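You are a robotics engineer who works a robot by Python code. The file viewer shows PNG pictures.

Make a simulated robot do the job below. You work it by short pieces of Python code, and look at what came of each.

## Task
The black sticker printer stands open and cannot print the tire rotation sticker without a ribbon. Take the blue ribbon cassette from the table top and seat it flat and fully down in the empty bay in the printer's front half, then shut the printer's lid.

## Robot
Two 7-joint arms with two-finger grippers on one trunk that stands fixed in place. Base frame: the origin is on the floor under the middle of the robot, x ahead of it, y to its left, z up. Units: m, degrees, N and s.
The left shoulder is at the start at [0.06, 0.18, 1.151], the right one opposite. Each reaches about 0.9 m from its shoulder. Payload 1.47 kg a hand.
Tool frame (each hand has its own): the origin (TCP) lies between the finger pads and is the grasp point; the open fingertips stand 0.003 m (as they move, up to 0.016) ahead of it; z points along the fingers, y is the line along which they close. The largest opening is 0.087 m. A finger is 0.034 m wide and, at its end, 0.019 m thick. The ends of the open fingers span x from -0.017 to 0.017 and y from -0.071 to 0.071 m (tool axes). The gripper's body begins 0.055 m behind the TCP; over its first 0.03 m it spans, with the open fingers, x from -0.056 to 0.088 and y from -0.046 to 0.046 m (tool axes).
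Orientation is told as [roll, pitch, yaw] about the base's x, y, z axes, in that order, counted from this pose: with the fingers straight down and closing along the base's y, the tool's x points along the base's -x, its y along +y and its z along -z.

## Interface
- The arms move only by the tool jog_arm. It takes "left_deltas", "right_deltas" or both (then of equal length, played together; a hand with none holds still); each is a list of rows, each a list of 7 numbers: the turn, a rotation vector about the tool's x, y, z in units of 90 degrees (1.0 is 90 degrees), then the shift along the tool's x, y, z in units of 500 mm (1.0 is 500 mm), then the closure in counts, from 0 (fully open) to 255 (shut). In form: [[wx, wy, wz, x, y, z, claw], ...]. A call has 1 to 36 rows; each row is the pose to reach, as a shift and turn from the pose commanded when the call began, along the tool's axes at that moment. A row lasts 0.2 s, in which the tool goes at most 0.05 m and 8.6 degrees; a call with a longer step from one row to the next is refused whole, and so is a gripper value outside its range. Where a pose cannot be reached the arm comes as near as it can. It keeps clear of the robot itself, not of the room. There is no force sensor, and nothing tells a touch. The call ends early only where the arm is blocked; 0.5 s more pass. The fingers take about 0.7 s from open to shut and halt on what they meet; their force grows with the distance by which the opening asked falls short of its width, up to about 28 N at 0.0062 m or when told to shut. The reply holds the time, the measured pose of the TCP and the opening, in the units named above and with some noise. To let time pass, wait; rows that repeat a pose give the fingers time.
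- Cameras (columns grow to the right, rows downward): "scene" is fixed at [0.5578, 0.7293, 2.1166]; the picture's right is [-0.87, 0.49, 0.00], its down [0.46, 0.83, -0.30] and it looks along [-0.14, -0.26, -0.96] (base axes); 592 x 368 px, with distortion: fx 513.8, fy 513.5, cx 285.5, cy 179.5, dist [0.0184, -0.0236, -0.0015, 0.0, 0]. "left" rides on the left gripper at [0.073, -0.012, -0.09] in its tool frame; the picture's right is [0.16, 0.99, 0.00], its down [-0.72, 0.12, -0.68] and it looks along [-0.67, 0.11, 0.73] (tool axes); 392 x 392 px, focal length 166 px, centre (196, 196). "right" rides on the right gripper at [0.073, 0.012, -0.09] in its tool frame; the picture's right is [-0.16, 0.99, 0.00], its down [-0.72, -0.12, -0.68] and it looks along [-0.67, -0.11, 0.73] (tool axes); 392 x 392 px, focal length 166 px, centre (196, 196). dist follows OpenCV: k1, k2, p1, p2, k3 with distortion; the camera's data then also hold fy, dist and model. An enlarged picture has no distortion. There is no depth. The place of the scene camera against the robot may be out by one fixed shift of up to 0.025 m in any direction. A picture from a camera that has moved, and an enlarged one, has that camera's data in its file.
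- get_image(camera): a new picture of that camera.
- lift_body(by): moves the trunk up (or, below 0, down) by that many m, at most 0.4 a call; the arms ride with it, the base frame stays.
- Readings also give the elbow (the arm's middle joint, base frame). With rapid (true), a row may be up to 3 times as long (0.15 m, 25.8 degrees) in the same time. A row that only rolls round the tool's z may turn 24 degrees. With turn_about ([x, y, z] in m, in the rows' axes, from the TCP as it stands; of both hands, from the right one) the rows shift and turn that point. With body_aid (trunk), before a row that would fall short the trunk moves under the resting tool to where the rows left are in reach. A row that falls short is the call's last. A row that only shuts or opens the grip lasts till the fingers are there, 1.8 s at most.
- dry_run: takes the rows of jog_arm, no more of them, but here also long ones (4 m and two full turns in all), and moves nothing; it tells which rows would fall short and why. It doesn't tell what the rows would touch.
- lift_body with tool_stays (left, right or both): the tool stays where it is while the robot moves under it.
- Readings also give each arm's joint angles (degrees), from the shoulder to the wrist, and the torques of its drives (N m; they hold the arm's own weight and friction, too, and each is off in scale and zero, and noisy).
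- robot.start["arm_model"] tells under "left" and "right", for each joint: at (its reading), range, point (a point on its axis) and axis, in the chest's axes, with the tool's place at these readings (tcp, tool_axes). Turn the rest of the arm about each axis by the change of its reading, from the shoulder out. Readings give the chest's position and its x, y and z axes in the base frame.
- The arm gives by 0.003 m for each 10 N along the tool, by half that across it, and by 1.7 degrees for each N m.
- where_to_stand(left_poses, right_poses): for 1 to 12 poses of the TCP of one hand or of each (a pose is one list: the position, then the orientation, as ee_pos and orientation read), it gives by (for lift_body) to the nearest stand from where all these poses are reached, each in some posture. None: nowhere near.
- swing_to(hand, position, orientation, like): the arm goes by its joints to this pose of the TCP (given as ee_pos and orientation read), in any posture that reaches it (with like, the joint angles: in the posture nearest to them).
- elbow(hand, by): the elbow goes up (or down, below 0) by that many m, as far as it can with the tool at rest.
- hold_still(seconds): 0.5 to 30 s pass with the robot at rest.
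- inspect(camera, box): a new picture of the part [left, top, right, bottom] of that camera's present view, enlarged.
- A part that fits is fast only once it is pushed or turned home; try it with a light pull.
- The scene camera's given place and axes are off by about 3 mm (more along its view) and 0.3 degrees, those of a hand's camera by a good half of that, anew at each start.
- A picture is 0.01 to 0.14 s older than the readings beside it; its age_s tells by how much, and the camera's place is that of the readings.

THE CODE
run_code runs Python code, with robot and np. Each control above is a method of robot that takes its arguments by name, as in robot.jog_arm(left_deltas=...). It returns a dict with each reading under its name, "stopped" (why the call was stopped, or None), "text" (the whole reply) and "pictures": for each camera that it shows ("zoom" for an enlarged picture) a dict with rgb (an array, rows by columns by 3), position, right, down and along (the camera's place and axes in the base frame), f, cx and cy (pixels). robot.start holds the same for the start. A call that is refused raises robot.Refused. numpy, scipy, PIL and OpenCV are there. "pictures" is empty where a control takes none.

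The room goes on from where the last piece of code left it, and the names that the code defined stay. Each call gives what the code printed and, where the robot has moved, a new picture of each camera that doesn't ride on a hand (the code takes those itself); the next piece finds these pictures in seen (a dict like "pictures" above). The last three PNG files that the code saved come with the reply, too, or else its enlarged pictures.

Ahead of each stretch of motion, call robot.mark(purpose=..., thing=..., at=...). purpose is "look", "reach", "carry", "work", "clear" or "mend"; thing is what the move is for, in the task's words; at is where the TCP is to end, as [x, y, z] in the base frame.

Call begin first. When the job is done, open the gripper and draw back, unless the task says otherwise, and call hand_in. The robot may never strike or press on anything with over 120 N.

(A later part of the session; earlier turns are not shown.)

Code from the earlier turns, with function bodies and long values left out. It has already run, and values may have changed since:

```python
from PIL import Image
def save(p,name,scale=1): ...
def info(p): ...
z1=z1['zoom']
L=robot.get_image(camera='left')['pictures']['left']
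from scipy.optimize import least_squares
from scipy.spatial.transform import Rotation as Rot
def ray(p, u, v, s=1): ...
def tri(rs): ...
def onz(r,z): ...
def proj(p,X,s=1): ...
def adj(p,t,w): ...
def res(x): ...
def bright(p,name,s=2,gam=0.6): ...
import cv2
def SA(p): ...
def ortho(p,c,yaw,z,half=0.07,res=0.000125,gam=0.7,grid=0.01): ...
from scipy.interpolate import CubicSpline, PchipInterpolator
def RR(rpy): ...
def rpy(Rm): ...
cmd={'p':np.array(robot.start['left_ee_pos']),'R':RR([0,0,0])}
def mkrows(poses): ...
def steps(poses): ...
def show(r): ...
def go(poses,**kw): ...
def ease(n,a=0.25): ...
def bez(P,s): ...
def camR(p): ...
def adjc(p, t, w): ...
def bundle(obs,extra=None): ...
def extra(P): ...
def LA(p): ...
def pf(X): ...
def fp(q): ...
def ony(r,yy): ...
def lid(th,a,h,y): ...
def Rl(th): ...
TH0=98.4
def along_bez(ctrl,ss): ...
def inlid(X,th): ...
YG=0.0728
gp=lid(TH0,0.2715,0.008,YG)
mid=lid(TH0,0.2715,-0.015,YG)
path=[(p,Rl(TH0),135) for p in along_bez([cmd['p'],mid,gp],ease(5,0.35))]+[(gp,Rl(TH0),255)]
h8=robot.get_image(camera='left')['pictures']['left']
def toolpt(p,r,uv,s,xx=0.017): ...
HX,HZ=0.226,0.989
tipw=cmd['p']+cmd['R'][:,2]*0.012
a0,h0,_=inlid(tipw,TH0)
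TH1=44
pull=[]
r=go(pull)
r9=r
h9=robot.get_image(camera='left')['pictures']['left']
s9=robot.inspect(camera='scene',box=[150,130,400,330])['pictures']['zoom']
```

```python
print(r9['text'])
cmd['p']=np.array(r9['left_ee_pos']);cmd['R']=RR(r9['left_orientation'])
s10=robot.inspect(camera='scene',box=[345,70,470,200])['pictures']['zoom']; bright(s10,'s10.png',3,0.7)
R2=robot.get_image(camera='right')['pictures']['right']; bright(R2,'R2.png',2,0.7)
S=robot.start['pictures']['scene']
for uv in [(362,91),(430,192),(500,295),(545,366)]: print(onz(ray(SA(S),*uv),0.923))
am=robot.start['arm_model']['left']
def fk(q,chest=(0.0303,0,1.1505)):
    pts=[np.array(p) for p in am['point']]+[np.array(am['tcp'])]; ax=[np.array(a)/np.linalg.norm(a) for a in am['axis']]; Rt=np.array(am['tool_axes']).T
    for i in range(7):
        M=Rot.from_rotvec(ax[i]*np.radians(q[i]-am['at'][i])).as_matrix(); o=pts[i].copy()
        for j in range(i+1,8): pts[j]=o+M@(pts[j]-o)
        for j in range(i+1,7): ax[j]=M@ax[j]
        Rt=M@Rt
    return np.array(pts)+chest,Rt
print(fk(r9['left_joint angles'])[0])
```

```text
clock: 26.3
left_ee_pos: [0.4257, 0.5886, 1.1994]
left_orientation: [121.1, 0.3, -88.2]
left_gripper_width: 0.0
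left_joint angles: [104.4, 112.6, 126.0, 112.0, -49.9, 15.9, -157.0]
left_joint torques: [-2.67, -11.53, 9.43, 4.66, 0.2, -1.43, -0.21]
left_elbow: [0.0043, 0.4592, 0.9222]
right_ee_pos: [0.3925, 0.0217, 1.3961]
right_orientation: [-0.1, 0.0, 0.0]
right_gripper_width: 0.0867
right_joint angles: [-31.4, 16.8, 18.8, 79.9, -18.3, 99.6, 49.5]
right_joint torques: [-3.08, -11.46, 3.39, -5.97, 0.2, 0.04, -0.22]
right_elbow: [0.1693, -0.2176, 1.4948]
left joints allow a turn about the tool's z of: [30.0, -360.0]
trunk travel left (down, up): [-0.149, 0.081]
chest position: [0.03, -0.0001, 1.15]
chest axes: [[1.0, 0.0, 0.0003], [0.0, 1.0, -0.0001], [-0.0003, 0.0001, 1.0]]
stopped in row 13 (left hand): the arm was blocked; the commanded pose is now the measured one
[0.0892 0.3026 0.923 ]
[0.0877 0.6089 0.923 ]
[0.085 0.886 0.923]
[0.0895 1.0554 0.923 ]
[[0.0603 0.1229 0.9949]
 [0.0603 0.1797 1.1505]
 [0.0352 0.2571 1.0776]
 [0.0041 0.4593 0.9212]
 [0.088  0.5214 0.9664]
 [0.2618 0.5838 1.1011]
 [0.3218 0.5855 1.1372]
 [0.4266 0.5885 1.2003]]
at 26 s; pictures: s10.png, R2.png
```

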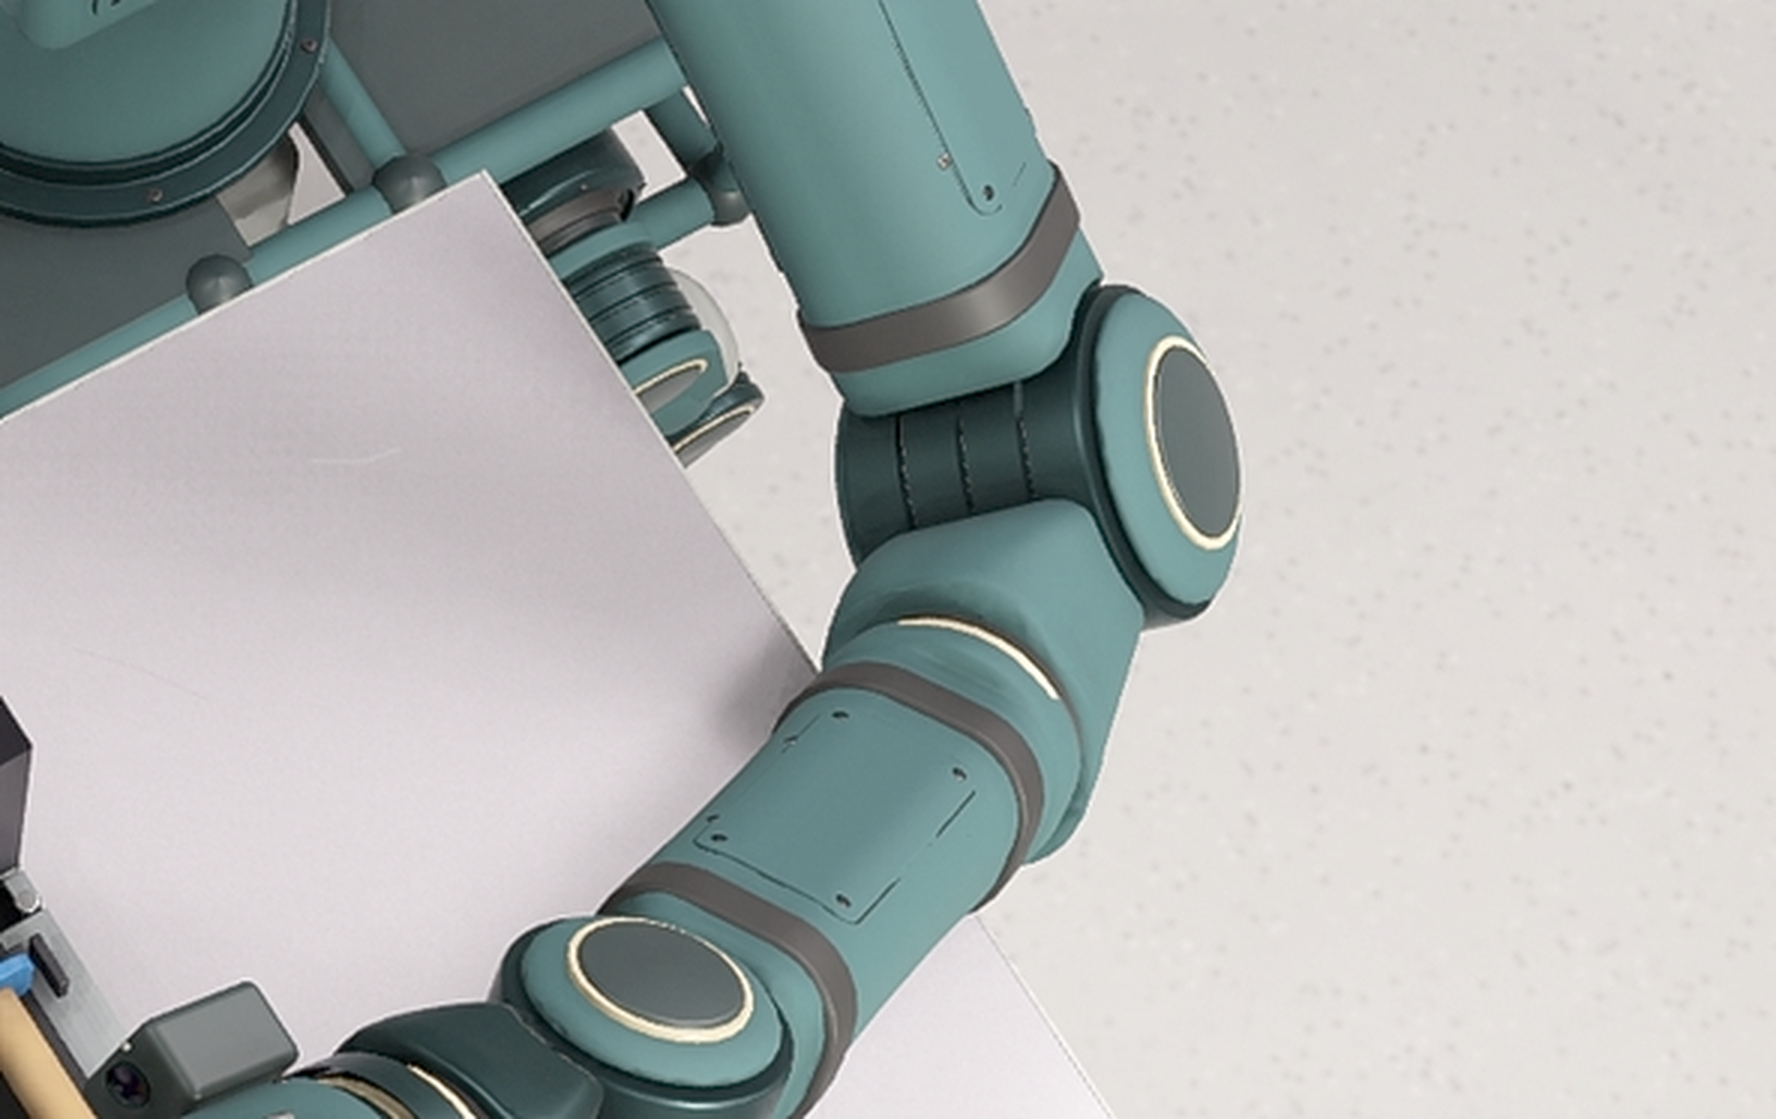

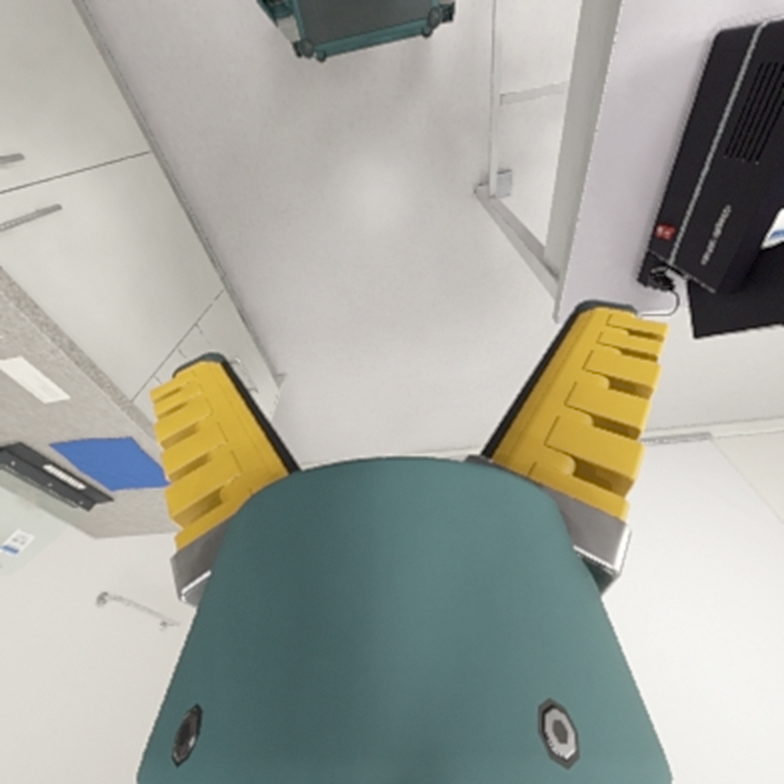

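```python
robot.mark(purpose='mend',thing="printer's lid",at=[float(v) for v in cmd['p']])
r=robot.elbow(hand='left',by=0.22); print(r['text'])
print(fk(r['left_joint angles'])[0])
h10=robot.get_image(camera='left')['pictures']['left']; bright(h10,'h10.png',2,0.55)
```

```text
clock: 27.1
left_ee_pos: [0.4255, 0.5886, 1.1992]
left_orientation: [121.3, 0.2, -88.3]
left_gripper_width: 0.0
left_joint angles: [106.3, 109.9, 122.9, 112.0, -37.7, 13.5, -167.2]
left_joint torques: [0.2, -20.39, 10.58, 4.36, 0.1, -0.39, -0.19]
left_elbow: [-0.0094, 0.4678, 0.9295]
left hand out of reach, approached as far as the arm can: row 1
right_ee_pos: [0.3928, 0.0217, 1.3962]
right_orientation: [-0.1, 0.0, 0.0]
right_gripper_width: 0.0867
right_joint angles: [-31.4, 16.8, 18.8, 79.7, -18.3, 99.7, 49.5]
right_joint torques: [-3.47, -11.74, 3.11, -6.33, 0.21, 0.04, -0.28]
right_elbow: [0.1737, -0.22, 1.4955]
trunk travel left (down, up): [-0.149, 0.081]
chest position: [0.0303, -0.0005, 1.1494]
chest axes: [[1.0, 0.0, 0.0], [0.0, 1.0, 0.0], [0.0, 0.0, 1.0]]
[[ 0.0603  0.1229  0.9949]
 [ 0.0603  0.1797  1.1505]
 [ 0.0315  0.2596  1.0818]
 [-0.0074  0.467   0.9341]
 [ 0.0798  0.527   0.976 ]
 [ 0.2621  0.5837  1.1015]
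 [ 0.322   0.5853  1.1378]
 [ 0.4266  0.588   1.2013]]
at 27 s; pictures: scene, h10.png
```

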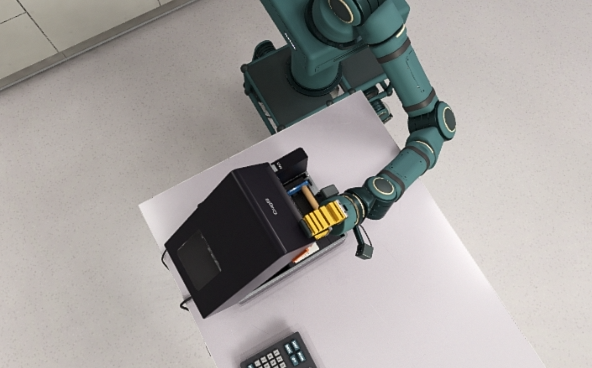

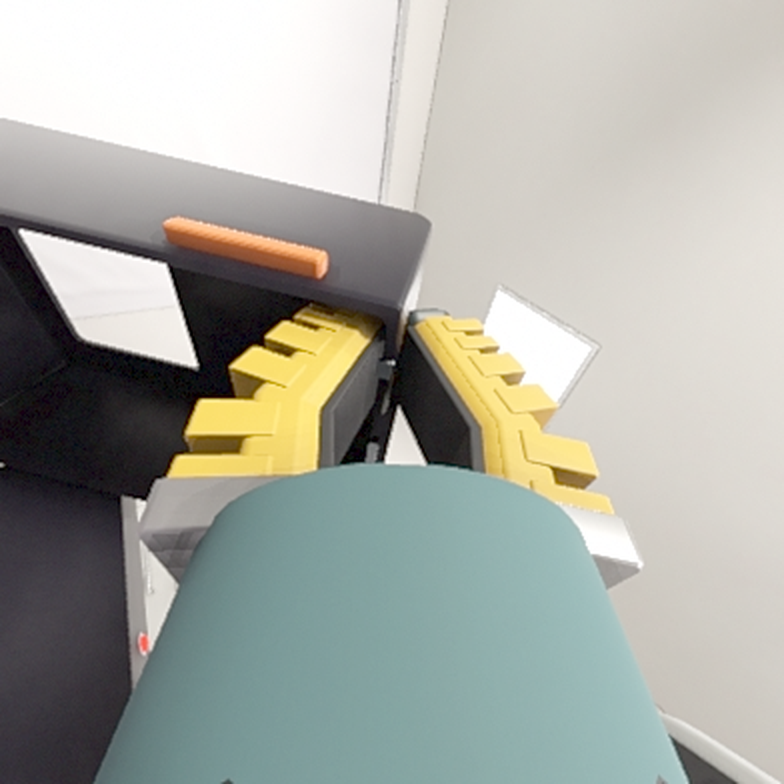

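```python
robot.mark(purpose='clear',thing="printer's lid",at=[float(v) for v in cmd['p']])
r=go([(cmd['p'],cmd['R'],170)])
h11=robot.get_image(camera='left')['pictures']['left']; bright(h11,'h11.png',2,0.55)
import time; time.sleep(1.5)
h12=robot.get_image(camera='left')['pictures']['left']; bright(h12,'h12.png',2,0.55)
```

```text
max step (np.float64(0.0), np.float64(0.0))
stopped None
clock 27.9
left_ee_pos [0.4273, 0.5884, 1.1995]
left_orientation [121.3, 0.1, -88.3]
left_gripper_width 0.0306
left_joint angles [106.3, 110.1, 122.9, 112.1, -37.9, 13.5, -167.2]
left_joint torques [0.04, -19.66, 12.87, 4.75, 0.13, -0.65, -0.21]
left_elbow [-0.0087, 0.4667, 0.9328]
left joints allow a turn about the tool's z of [30.0, -360.0]
chest position [0.0304, -0.0004, 1.1495]
at 28 s; pictures: scene, h11.png, h12.png
```

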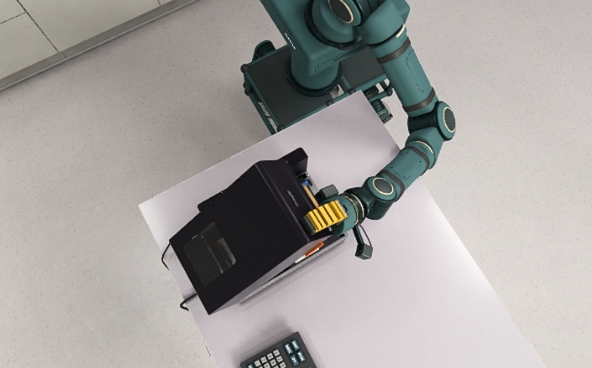

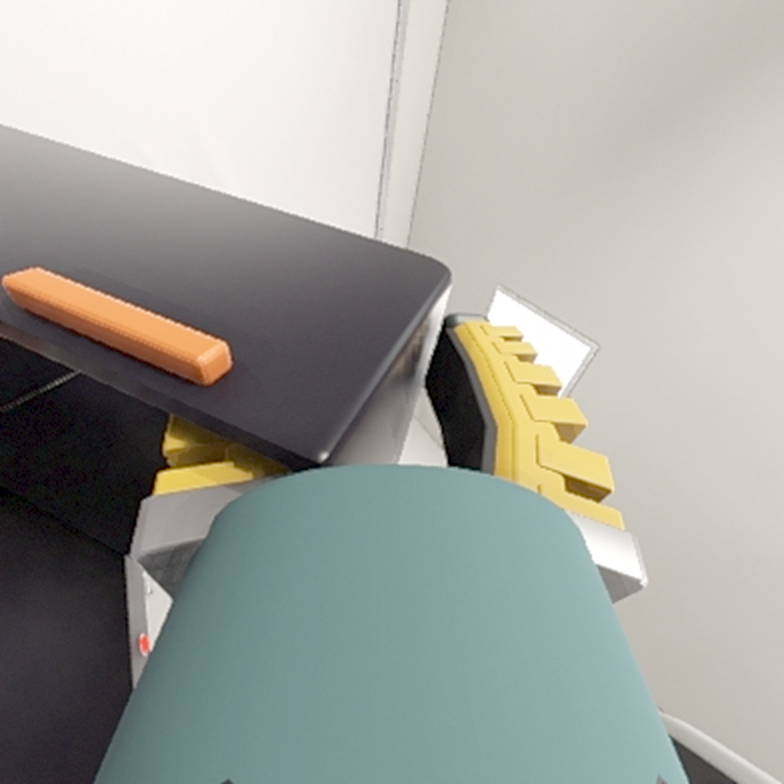

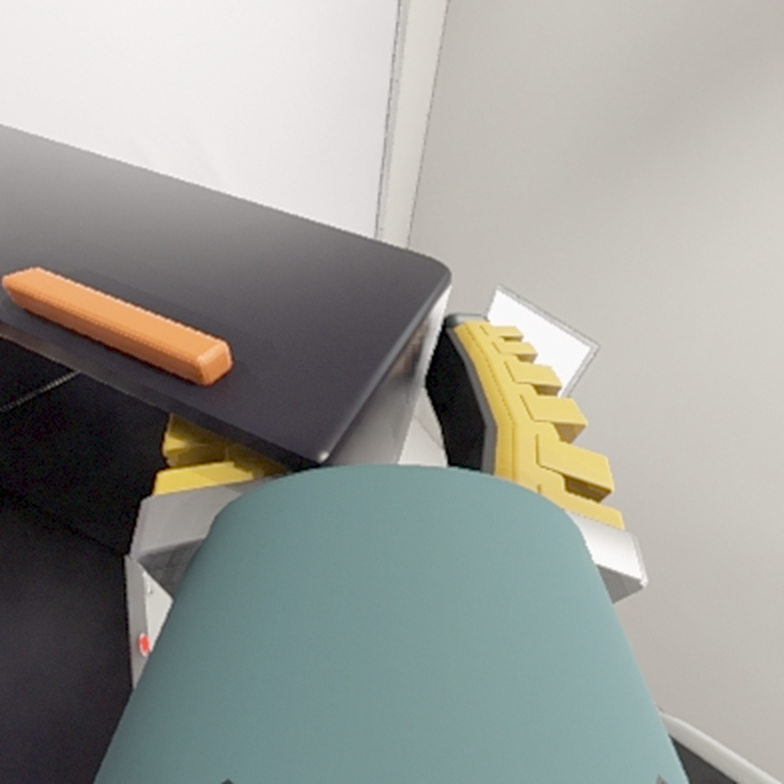

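```python
r11=r
for nm,p_,r_,s_,uvs in [('open',L,robot.start,2,[(193,298),(300,462),(178,292),(140,297),(130,306),(98,318),(104,360),(113,400),(118,452),(133,533),(130,545),(140,600)]),
   ('0.03',h12,r11,2,[(455,325),(480,365),(497,428),(495,470),(455,314),(490,320),(520,328),(555,370),(585,420),(610,460),(645,580)])]:
    print(nm,[tuple(np.round(toolpt(p_,r_,uv,s_)[1:],4)) for uv in uvs])
h12z=robot.inspect(camera='left',box=[80,110,290,260])['pictures']['zoom']
for uv in [(325,462),(450,270),(0,322)]:
    X=fp(ony(ray(LA(h12),*uv,2),0.100)); q=pf(X); print(q,np.degrees(np.arctan2(q[2]-HZ,HX-q[0])),np.hypot(q[2]-HZ,HX-q[0]),RR(r11['left_orientation']).T@(X-r11['left_ee_pos']))
lim=np.array(am['range'])
def ikres(q,p,Rm,chest):
    P_,Rt=fk(q,chest); return np.r_[(P_[-1]-p)*1000,Rot.from_matrix(Rt@Rm.T).as_rotvec()*200]
def swivel(P_):
    s,e,w=P_[1],P_[3],P_[5]; u=(w-s)/np.linalg.norm(w-s); up_=np.array([0,0,1.])-u*u[2]; up_/=np.linalg.norm(up_); sd=np.cross(up_,u); v=e-s
    return np.degrees(np.arctan2(v@sd,v@up_))
def iksw(p,Rm,sw,q0,chest=(0.0303,0,1.1505)):
    f=lambda q: np.r_[ikres(q,p,Rm,chest),swivel(fk(q,chest)[0])-sw]
    s=least_squares(f,q0); return s.x,s.cost
def tabclr(P_):
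    best=1
    for a_,b_ in [(P_[3],P_[4]),(P_[4],P_[5]),(P_[2],P_[3])]:
        for t in np.linspace(0,1,12):
            X=a_+(b_-a_)*t; best=min(best,np.linalg.norm([max(0,0.088-X[0]),max(0,0.30-X[1]),max(0,X[2]-0.923)]))
    return best
qn=np.array(r11['left_joint angles']); print('swivel now',swivel(fk(qn)[0]),tabclr(fk(qn)[0]),tabclr(fk(r9['left_joint angles'])[0]))
for nm,p,Rm in [('now',cmd['p'],cmd['R']),('mid',fp([0.012,YG,1.18]),Rl(80)),('mid2',fp([-0.015,YG,1.15]),Rl(90)),('end',fp([-0.04,YG,1.07]),Rl(90))]:
    print(nm); q=qn.copy()
    for sw in range(130,20,-10):
        q,c=iksw(p,Rm,sw,q); P_=fk(q)[0]; print(sw,q.round(0),P_[3].round(3),round(tabclr(P_),3),round(c,2))
```

```text
open [(np.float64(-0.0565), np.float64(-0.0052)), (np.float64(-0.0177), np.float64(-0.0548)), (np.float64(-0.0613), np.float64(-0.0031)), (np.float64(-0.0684), np.float64(-0.0083)), (np.float64(-0.0683), np.float64(-0.0131)), (np.float64(-0.0717), np.float64(-0.0199)), (np.float64(-0.0619), np.float64(-0.0342)), (np.float64(-0.054), np.float64(-0.0449)), (np.float64(-0.0469), np.float64(-0.056)), (np.float64(-0.0377), np.float64(-0.0688)), (np.float64(-0.0372), np.float64(-0.0704)), (np.float64(-0.0327), np.float64(-0.0768))]
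0.03 [(np.float64(0.0164), np.float64(0.0008)), (np.float64(0.0206), np.float64(-0.0186)), (np.float64(0.02), np.float64(-0.0412)), (np.float64(0.0168), np.float64(-0.0525)), (np.float64(0.0174), np.float64(0.0079)), (np.float64(0.0293), np.float64(0.0073)), (np.float64(0.0391), np.float64(0.0048)), (np.float64(0.0433), np.float64(-0.0163)), (np.float64(0.0437), np.float64(-0.0355)), (np.float64(0.0442), np.float64(-0.0471)), (np.float64(0.0378), np.float64(-0.0712))]
[0.0048 0.1    1.1553] 36.939563664748185 0.27677685427070287 [ 0.0253 -0.0153 -0.0599]
[0.0596 0.1    1.2245] 54.76161915627667 0.2883268648388998 [0.0253 0.0153 0.0229]
[0.0585 0.1    1.1137] 36.68380022096396 0.20880641537449204 [ 0.0251 -0.0788 -0.0356]
swivel now 135.3923050455854 0.05043252733639121 0.03832497503559591
now
130 [ 109.  106.  119.  112.  -17.   11. -186.] [-0.023  0.475  0.951] 0.068 0.0
120 [ 112.   99.  112.  112.   29.   12. -228.] [-0.045  0.491  0.989] 0.099 0.0
110 [ 115.   92.  106.  112.   57.   18. -251.] [-0.06   0.504  1.032] 0.131 0.0
100 [ 117.   84.  100.  112.   71.   26. -261.] [-0.069  0.514  1.077] 0.161 0.0
90 [ 118.   76.   94.  112.   80.   34. -265.] [-0.07   0.52   1.123] 0.177 0.0
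80 [ 118.   68.   88.  112.   87.   43. -267.] [-0.064  0.523  1.169] 0.177 0.0
70 [ 117.   60.   82.  112.   92.   52. -267.] [-0.051  0.522  1.214] 0.177 0.0
60 [ 115.   52.   75.  112.   97.   60. -266.] [-0.031  0.518  1.256] 0.177 0.0
50 [ 112.   45.   66.  112.  101.   69. -265.] [-0.005  0.51   1.294] 0.177 0.0
40 [ 106.   38.   56.  112.  106.   77. -263.] [0.026 0.498 1.327] 0.177 0.0
30 [  96.   32.   42.  112.  110.   85. -260.] [0.061 0.484 1.354] 0.177 0.0
mid
130 [ 115.  105.  125.  118.  -82.   27. -115.] [-0.064  0.472  0.968] 0.116 0.0
120 [ 120.   98.  118.  118.  -72.   19. -120.] [-0.09   0.481  1.008] 0.149 0.0
110 [ 123.   90.  112.  118.  -52.   11. -136.] [-0.11   0.489  1.053] 0.179 0.0
100 [ 126.   82.  107.  118.    7.    7. -191.] [-0.121  0.493  1.1  ] 0.204 0.0
90 [ 128.   74.  102.  118.   57.   12. -237.] [-0.125  0.495  1.148] 0.224 0.0
80 [ 129.   66.   97.  118.   74.   20. -250.] [-0.121  0.494  1.197] 0.224 0.0
70 [ 130.   58.   91.  118.   83.   29. -254.] [-0.109  0.49   1.244] 0.224 0.0
60 [ 130.   50.   85.  118.   88.   38. -255.] [-0.09   0.484  1.288] 0.224 0.0
50 [ 128.   41.   79.  118.   93.   47. -255.] [-0.063  0.475  1.328] 0.224 0.0
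40 [ 125.   33.   70.  118.   97.   55. -254.] [-0.03   0.464  1.363] 0.224 0.0
30 [ 117.   26.   58.  118.  101.   64. -253.] [0.007 0.451 1.391] 0.224 0.0
mid2
130 [ 119.  105.  126.  120.  -84.   38. -111.] [-0.087  0.461  0.968] 0.133 0.0
120 [ 124.   98.  120.  120.  -78.   29. -114.] [-0.114  0.468  1.008] 0.163 0.0
110 [ 128.   91.  114.  120.  -67.   21. -120.] [-0.134  0.474  1.053] 0.19 0.0
100 [ 131.   83.  108.  120.  -47.   13. -137.] [-0.147  0.477  1.101] 0.211 0.0
90 [ 133.   75.  103.  120.    0.    9. -180.] [-0.151  0.479  1.15 ] 0.227 0.0
80 [ 135.   67.   98.  120.   47.   13. -223.] [-0.147  0.478  1.199] 0.227 0.0
70 [ 136.   59.   93.  120.   67.   21. -240.] [-0.134  0.474  1.247] 0.227 0.0
60 [ 136.   50.   88.  120.   78.   29. -246.] [-0.114  0.469  1.292] 0.227 0.0
50 [ 135.   42.   82.  120.   84.   38. -249.] [-0.087  0.461  1.333] 0.227 0.0
40 [ 132.   34.   74.  120.   89.   47. -249.] [-0.053  0.452  1.368] 0.227 0.0
30 [ 126.   26.   63.  120.   94.   56. -249.] [-0.014  0.441  1.396] 0.227 0.0
end
130 [ 126.  114.  119.  120.  -77.   37. -128.] [-0.111  0.413  0.927] 0.095 0.0
120 [ 129.  106.  112.  120.  -68.   29. -133.] [-0.137  0.427  0.967] 0.114 0.0
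110 [ 132.   98.  106.  120.  -54.   21. -143.] [-0.156  0.44   1.011] 0.13 0.0
100 [ 134.   90.  100.  120.  -29.   15. -165.] [-0.166  0.452  1.057] 0.143 0.0
90 [ 135.   82.   95.  120.   12.   13. -202.] [-0.168  0.462  1.106] 0.147 0.0
80 [ 135.   74.   89.  120.   45.   18. -232.] [-0.162  0.47   1.154] 0.147 0.0
70 [ 135.   65.   84.  120.   63.   25. -246.] [-0.148  0.477  1.201] 0.147 0.0
60 [ 133.   57.   77.  120.   73.   33. -253.] [-0.125  0.481  1.245] 0.147 0.0
50 [ 130.   49.   70.  120.   80.   42. -256.] [-0.096  0.482  1.284] 0.147 0.0
40 [ 126.   41.   61.  120.   86.   51. -258.] [-0.061  0.482  1.319] 0.147 0.0
30 [ 118.   34.   50.  120.   91.   60. -258.] [-0.02   0.478  1.346] 0.147 0.0
at 28 s; pictures: 084_zoom.png
```

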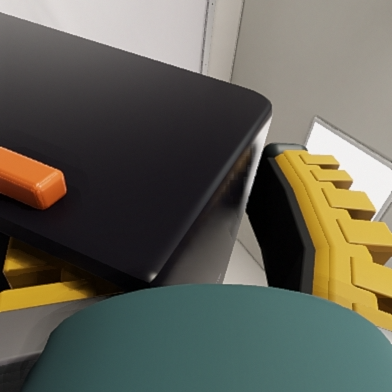

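```python
from PIL import ImageDraw
Bp=np.array([-0.0177,-0.0548]);Tp=np.array([-0.0565,-0.0052])
fing=np.array([Bp,Tp,(-0.060,0.001),(-0.064,0.003),(-0.069,0.0),(-0.072,-0.006),(-0.0717,-0.0199),(-0.0377,-0.0688),(-0.0327,-0.0768)])
def pose_edge(th,ph,e,y=0.0735):
    Rm=Rl(90-ph); E=lid(th,0.275,0.002,y); return E-Rm[:,1]*e[0]-Rm[:,2]*e[1],Rm
def e_s(s): return Bp+(Tp-Bp)*s
def lidpoly(th):
    pts=[(0,0),(0.276,0.002),(0.276,0.085)]+[(0.268+0.008*np.cos(t),0.085+0.008*np.sin(t)) for t in np.linspace(0.2,np.pi/2,6)]+[(0,0.093)]
    return np.array([pf(lid(th,a,h,0))[[0,2]] for a,h in pts])
def fpoly(p,Rm,sg): return np.array([pf(p+Rm[:,1]*y*sg+Rm[:,2]*z)[[0,2]] for y,z in fing])
def dens(P_): return np.vstack([np.linspace(P_[i],P_[(i+1)%len(P_)],30) for i in range(len(P_))])
def sdist(A,Bq): 
    c=(Bq*1000).astype(np.float32).reshape(-1,1,2); return min(-cv2.pointPolygonTest(c,(float(x*1000),float(z*1000)),True) for x,z in dens(A))
base=np.array([(-0.051,0.991),(0.226,0.991),(0.226,0.923),(-0.051,0.923)])
Rt=cmd['R']; e0=(Rt.T@(lid(37,0.275,0.002,YG)-cmd['p']))[1:]; print(e0)
u=np.array([0,0.25,0.45,0.7,1.0])
kth=PchipInterpolator(u,[37,33,27,17,5.5]);kph=PchipInterpolator(u,[31.1,17,9,6,6]);ks=PchipInterpolator(u,[-0.08,0.05,0.3,0.62,0.80])
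im=Image.new('RGB',(1400,1000),'white');dr=ImageDraw.Draw(im)
def px(P_): return [((x+0.2)*3000,(1.26-z)*3000) for x,z in P_]
dr.polygon(px(base),outline='black')
q=qn.copy()
for t in np.linspace(0,1,11):
    p,Rm=pose_edge(kth(t),kph(t),e_s(ks(t))); lp=lidpoly(kth(t))
    out=[]
    for sw in (135,145):
        q,c=iksw(p,Rm,sw,q); out+=[q.round(0),round(tabclr(fk(q)[0]),3)]
    print(round(t,1),pf(p),'upper',round(sdist(fpoly(p,Rm,-1),lp),1),'base',round(sdist(fpoly(p,Rm,1),base),1),*out)
    if int(round(t*10)) in(0,4,7,10):
        col=['red','green','blue','purple'][[0,4,7,10].index(int(round(t*10)))]
        for P_ in(lp,fpoly(p,Rm,1),fpoly(p,Rm,-1)): dr.polygon(px(P_),outline=col)
im.save('plan.png'); print(pf(cmd['p']))
```

```text
[-0.017  -0.0557]
0.0 [0.0504 0.0735 1.199 ] upper 27.5 base 136.3 [ 106.  110.  122.  112.  -37.   13. -168.] 0.05 [ 101.  116.  130.  112.  -61.   20. -148.] 0.018
0.1 [0.0493 0.0735 1.1899] upper 27.1 base 125.5 [ 107.  109.  123.  113.  -62.   16. -142.] 0.059 [ 102.  116.  131.  113.  -76.   24. -133.] 0.026
0.2 [0.0442 0.0735 1.1797] upper 28.3 base 114.5 [ 109.  109.  124.  114.  -75.   21. -128.] 0.066 [ 103.  116.  132.  114.  -84.   29. -125.] 0.033
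0.3 [0.0362 0.0735 1.169 ] upper 24.5 base 103.6 [ 110.  109.  125.  116.  -81.   26. -121.] 0.073 [ 105.  116.  133.  116.  -88.   34. -120.] 0.04
0.4 [0.0235 0.0735 1.1569] upper 21.9 base 91.8 [ 112.  110.  126.  117.  -84.   30. -118.] 0.081 [ 106.  116.  134.  117.  -89.   39. -117.] 0.048
0.5 [0.0097 0.0735 1.1446] upper 21.8 base 79.8 [ 114.  111.  126.  118.  -83.   33. -119.] 0.086 [ 109.  117.  134.  118.  -89.   42. -118.] 0.053
0.6 [-0.0047  0.0735  1.1305] upper 22.7 base 66.0 [ 117.  112.  125.  119.  -82.   35. -121.] 0.089 [ 111.  119.  133.  119.  -87.   43. -119.] 0.058
0.7 [-0.0168  0.0735  1.1154] upper 23.3 base 51.0 [ 119.  114.  124.  119.  -80.   36. -124.] 0.088 [ 113.  121.  133.  119.  -85.   44. -122.] 0.06
0.8 [-0.026   0.0735  1.1   ] upper 23.2 base 35.6 [ 121.  116.  123.  119.  -77.   36. -128.] 0.083 [ 115.  122.  131.  119.  -83.   45. -126.] 0.058
0.9 [-0.0331  0.0735  1.0841] upper 22.5 base 19.7 [ 122.  117.  122.  119.  -75.   36. -132.] 0.077 [ 117.  124.  130.  119.  -81.   45. -129.] 0.054
1.0 [-0.0376  0.0735  1.0674] upper 20.2 base 3.0 [ 124.  119.  120.  119.  -73.   36. -136.] 0.069 [ 118.  126.  129.  119.  -80.   45. -133.] 0.048
[0.0465 0.075  1.1994]
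at 28 s; pictures: plan.png
```

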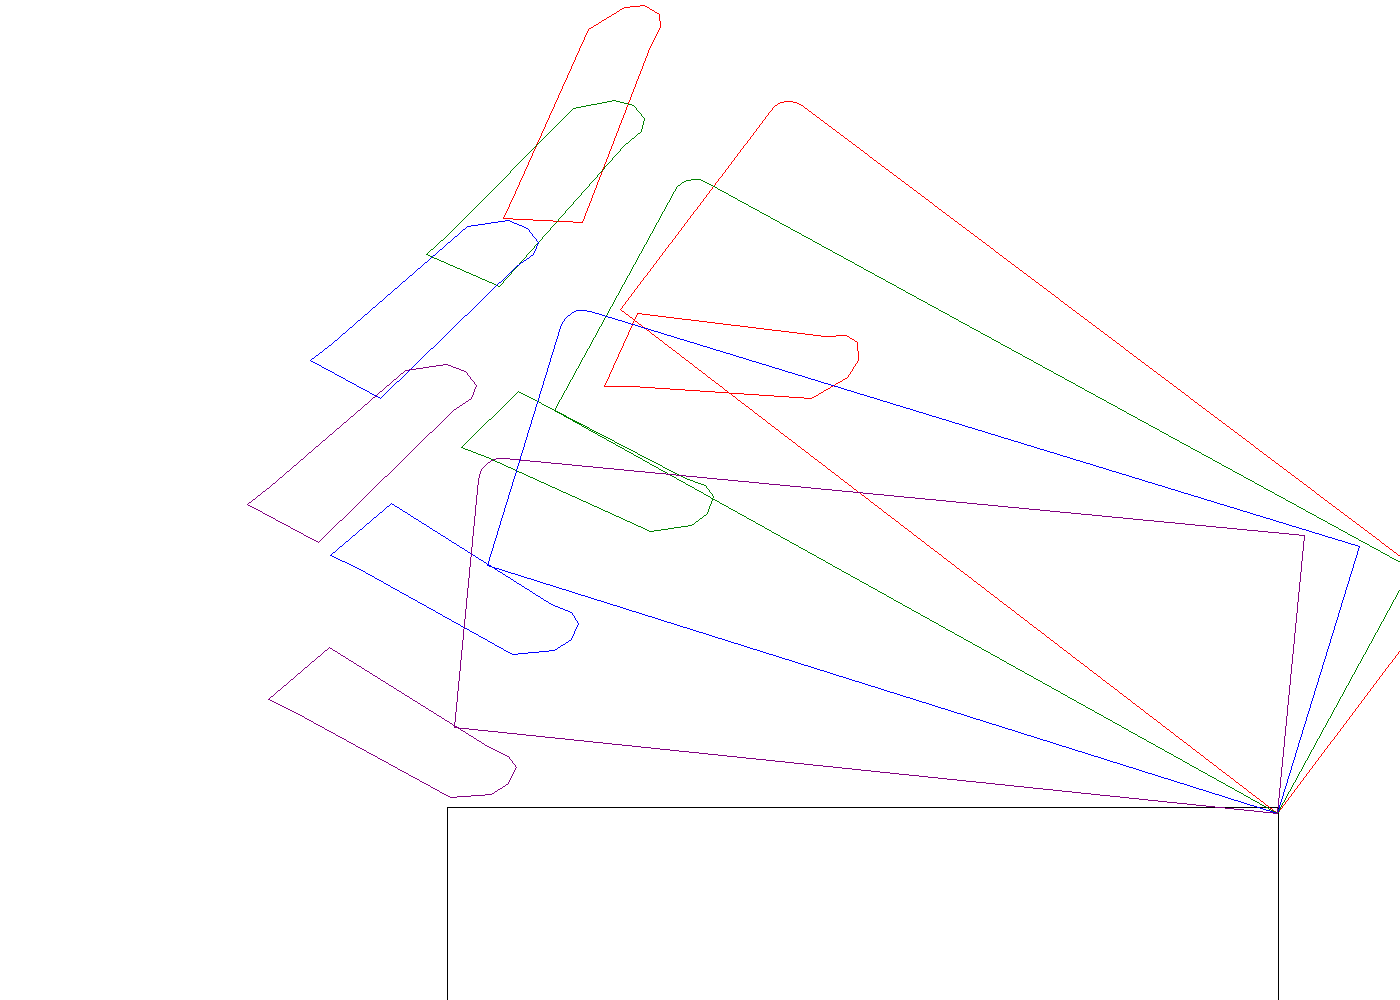

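```python
off=cmd['p']-pose_edge(37,31.1,e_s(-0.08))[0]
st1=[]
for s in ease(8,0.4):
    p,Rm=pose_edge(37-3*s**2,31.1-25.1*s,e_s(-0.08+0.33*s**1.5)); st1.append((p+off*(1-s),Rm,0))
for c in st1: print(pf(c[0]),pf(c[0]-0.192*c[1][:,2]))
d=robot.dry_run(left_deltas=mkrows(st1)); print(d['text'])
if 'every row' in d['text']:
    robot.mark(purpose='work',thing="printer's lid",at=[float(v) for v in st1[-1][0]])
    r=go(st1); P_=fk(r['left_joint angles'])[0]; print(swivel(P_),tabclr(P_))
    h13=robot.get_image(camera='left')['pictures']['left']; bright(h13,'h13.png',3,0.55)
```

```text
[0.0473 0.0749 1.1986] [-0.119   0.0749  1.1025]
[0.0485 0.0747 1.1962] [-0.1225  0.0747  1.1088]
[0.0488 0.0745 1.1926] [-0.128   0.0745  1.1177]
[0.0476 0.0742 1.1884] [-0.1344  0.0742  1.1274]
[0.0452 0.074  1.1841] [-0.1409  0.074   1.1373]
[0.0421 0.0737 1.1801] [-0.147   0.0737  1.1467]
[0.0395 0.0736 1.1772] [-0.1511  0.0736  1.1536]
[0.0384 0.0735 1.1761] [-0.1525  0.0735  1.156 ]
every row is in reach
max step (np.float64(0.0051246012967823395), np.float64(4.422024126770388))
stopped None
clock 29.7
left_ee_pos [0.4189, 0.5864, 1.1767]
left_orientation [96.1, 0.1, -88.6]
left_gripper_width 0.0873
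left_joint angles [121.8, 81.1, 107.4, 116.0, -39.3, 6.3, -144.5]
left_joint torques [1.41, -20.07, 15.43, -0.02, 0.09, -1.15, -0.12]
left_elbow [-0.0956, 0.507, 1.1034]
left joints allow a turn about the tool's z of [60.0, -360.0]
chest position [0.0302, -0.0005, 1.1498]
100.6519863832766 0.2070163032640173
at 30 s; pictures: scene, h13.png
```

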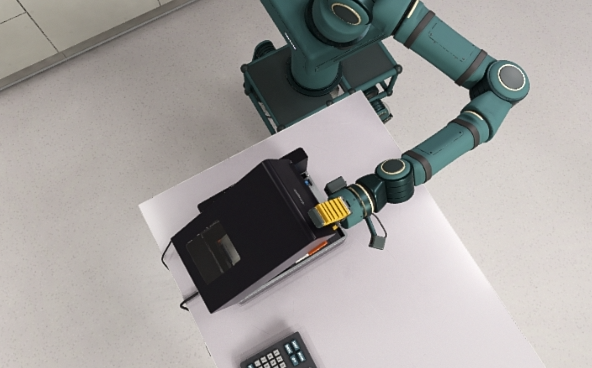

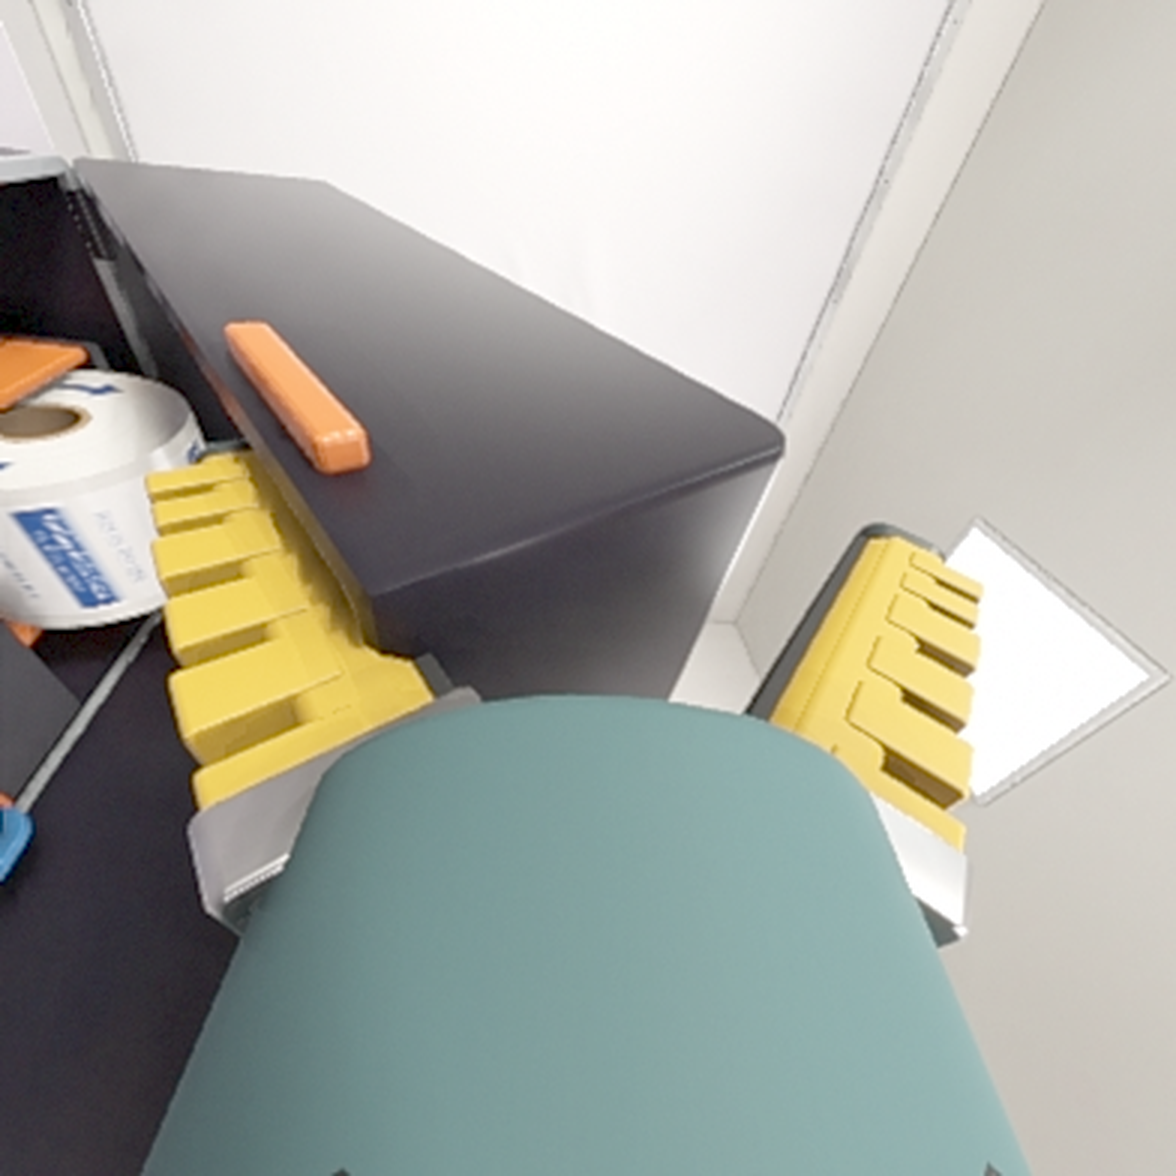

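```python
r13=r
for uv in [(373,596),(783,445),(78,160)]:
    X=fp(ony(ray(LA(h13),*uv,3),0.100)); q=pf(X); print(q,np.degrees(np.arctan2(q[2]-HZ,HX-q[0])),np.hypot(q[2]-HZ,HX-q[0]),RR(r13['left_orientation']).T@(X-r13['left_ee_pos']))
print(e_s(0.25))
s13=robot.inspect(camera='scene',box=[190,130,360,310])['pictures']['zoom']
Image.fromarray(((z1['rgb'].astype(float)+s13['rgb'])/2).astype(np.uint8)).resize((1776,1119),Image.LANCZOS).save('blend.png')
st2=[]
for s in ease(11,0.3):
    p,Rm=pose_edge(34+(6.3-34)*s,6-4*s,e_s(0.25+0.5*s)); st2.append((p,Rm,0))
    th=34+(6.3-34)*s
    print(pf(p),'upper',round(sdist(fpoly(p,Rm,-1),lidpoly(th)),1),'base',round(sdist(fpoly(p,Rm,1),base),1))
print(robot.dry_run(left_deltas=mkrows(st2))['text'])
q=np.array(r13['left_joint angles'])
for sw in (100,110,120,130,135):
    q,c=iksw(st2[-1][0],st2[-1][1],sw,q); print(sw,q.round(0),tabclr(fk(q)[0]))
```

```text
[-0.004   0.1     1.1433] 33.846389914023085 0.2769522810108338 [ 0.0268 -0.0287 -0.0471]
[0.0453 0.1    1.2154] 51.402946729906816 0.28972317725871755 [0.0271 0.0379 0.0096]
[0.2396 0.1    0.9842] -160.47825489418554 0.014432587808086738 [ 0.0274 -0.2127  0.1783]
[-0.0274 -0.0424]
[0.0357 0.0735 1.1735] upper 23.8 base 109.1
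[0.0285 0.0735 1.1661] upper 22.7 base 101.8
[0.0188 0.0735 1.1554] upper 21.2 base 91.2
[0.009  0.0735 1.1433] upper 19.7 base 79.2
[0.     0.0735 1.131 ] upper 18.4 base 67.0
[-0.0081  0.0735  1.1183] upper 17.1 base 54.5
[-0.0154  0.0735  1.1054] upper 16.1 base 41.7
[-0.0218  0.0735  1.0924] upper 15.0 base 28.8
[-0.027   0.0735  1.0803] upper 14.1 base 16.8
[-0.0301  0.0735  1.0716] upper 13.6 base 8.3
[-0.0312  0.0735  1.0686] upper 13.5 base 5.2
every row is in reach
100 [ 133.   90.   99.  119.  -20.   14. -175.] 0.13483938380766633
110 [ 131.   98.  105.  119.  -50.   19. -149.] 0.12143154844633969
120 [ 128.  106.  111.  119.  -66.   26. -136.] 0.10504365261354656
130 [ 125.  114.  118.  119.  -75.   35. -131.] 0.0859758269550555
135 [ 122.  118.  122.  119.  -79.   39. -129.] 0.07533480877663505
at 30 s; pictures: scene, blend.png
```

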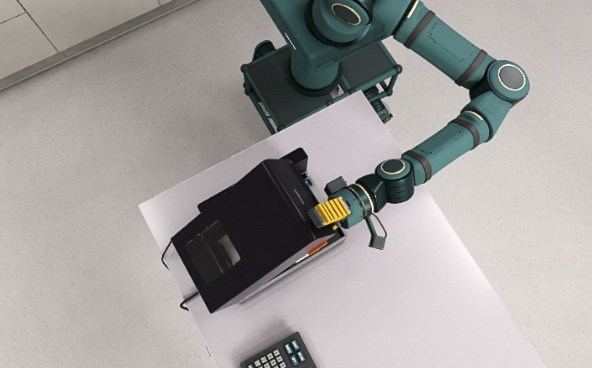

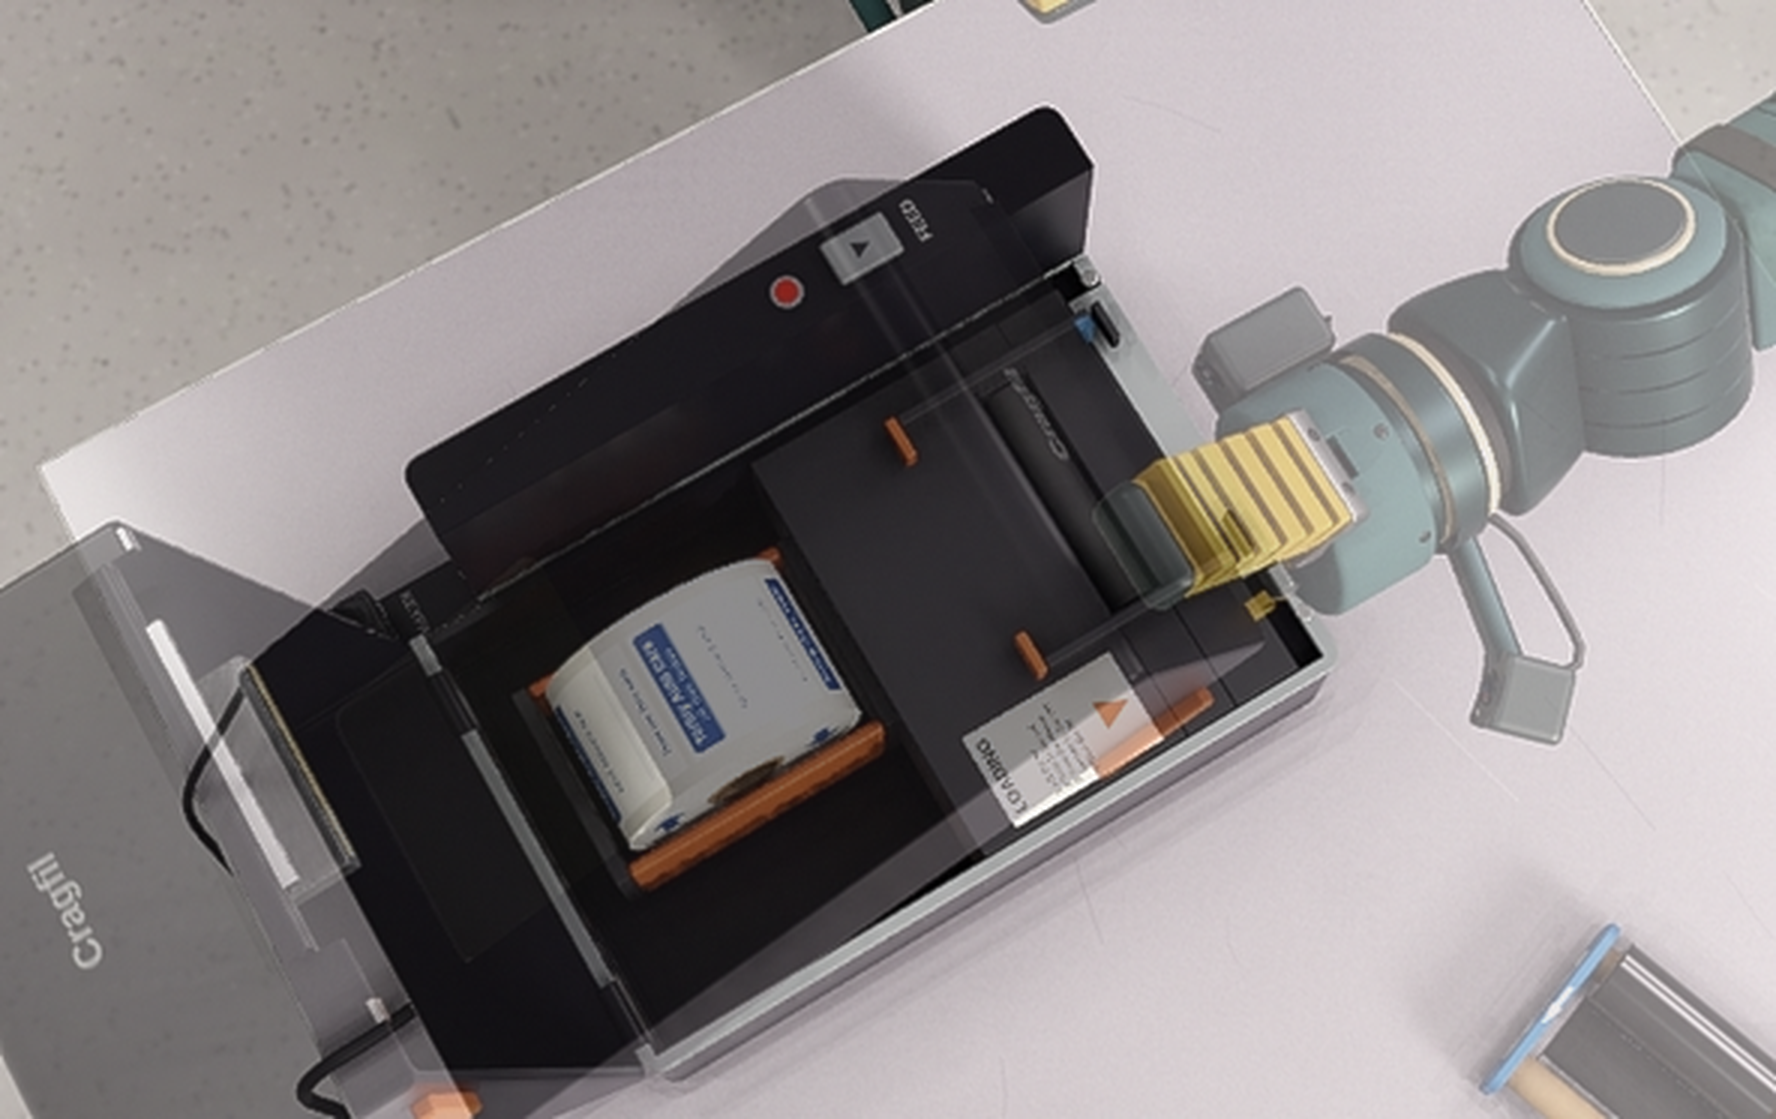

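```python
robot.mark(purpose='work',thing="printer's lid",at=[float(v) for v in st2[-1][0]])
r=go(st2); r14=r; P_=fk(r['left_joint angles'])[0]; print(swivel(P_),tabclr(P_))
h14=robot.get_image(camera='left')['pictures']['left']; bright(h14,'h14.png',3,0.55)
h14z=robot.inspect(camera='left',box=[0,100,170,270])['pictures']['zoom']; bright(h14z,'h14z.png',3,0.55)
```

```text
max step (np.float64(0.015502816773587561), np.float64(0.4650249991073271))
stopped None
clock 32.2
left_ee_pos [0.3485, 0.5836, 1.0701]
left_orientation [92.2, 0.2, -88.2]
left_gripper_width 0.0878
left_joint angles [129.6, 102.5, 108.0, 119.3, -59.9, 22.2, -140.3]
left_joint torques [1.65, -18.53, 13.86, 4.17, 0.37, -1.18, -0.18]
left_elbow [-0.1404, 0.4353, 0.9862]
left joints allow a turn about the tool's z of [40.0, -310.0]
chest position [0.031, 0.0005, 1.1499]
115.16718082539751 0.11469117911687406
at 32 s; pictures: scene, h14.png, h14z.png
```

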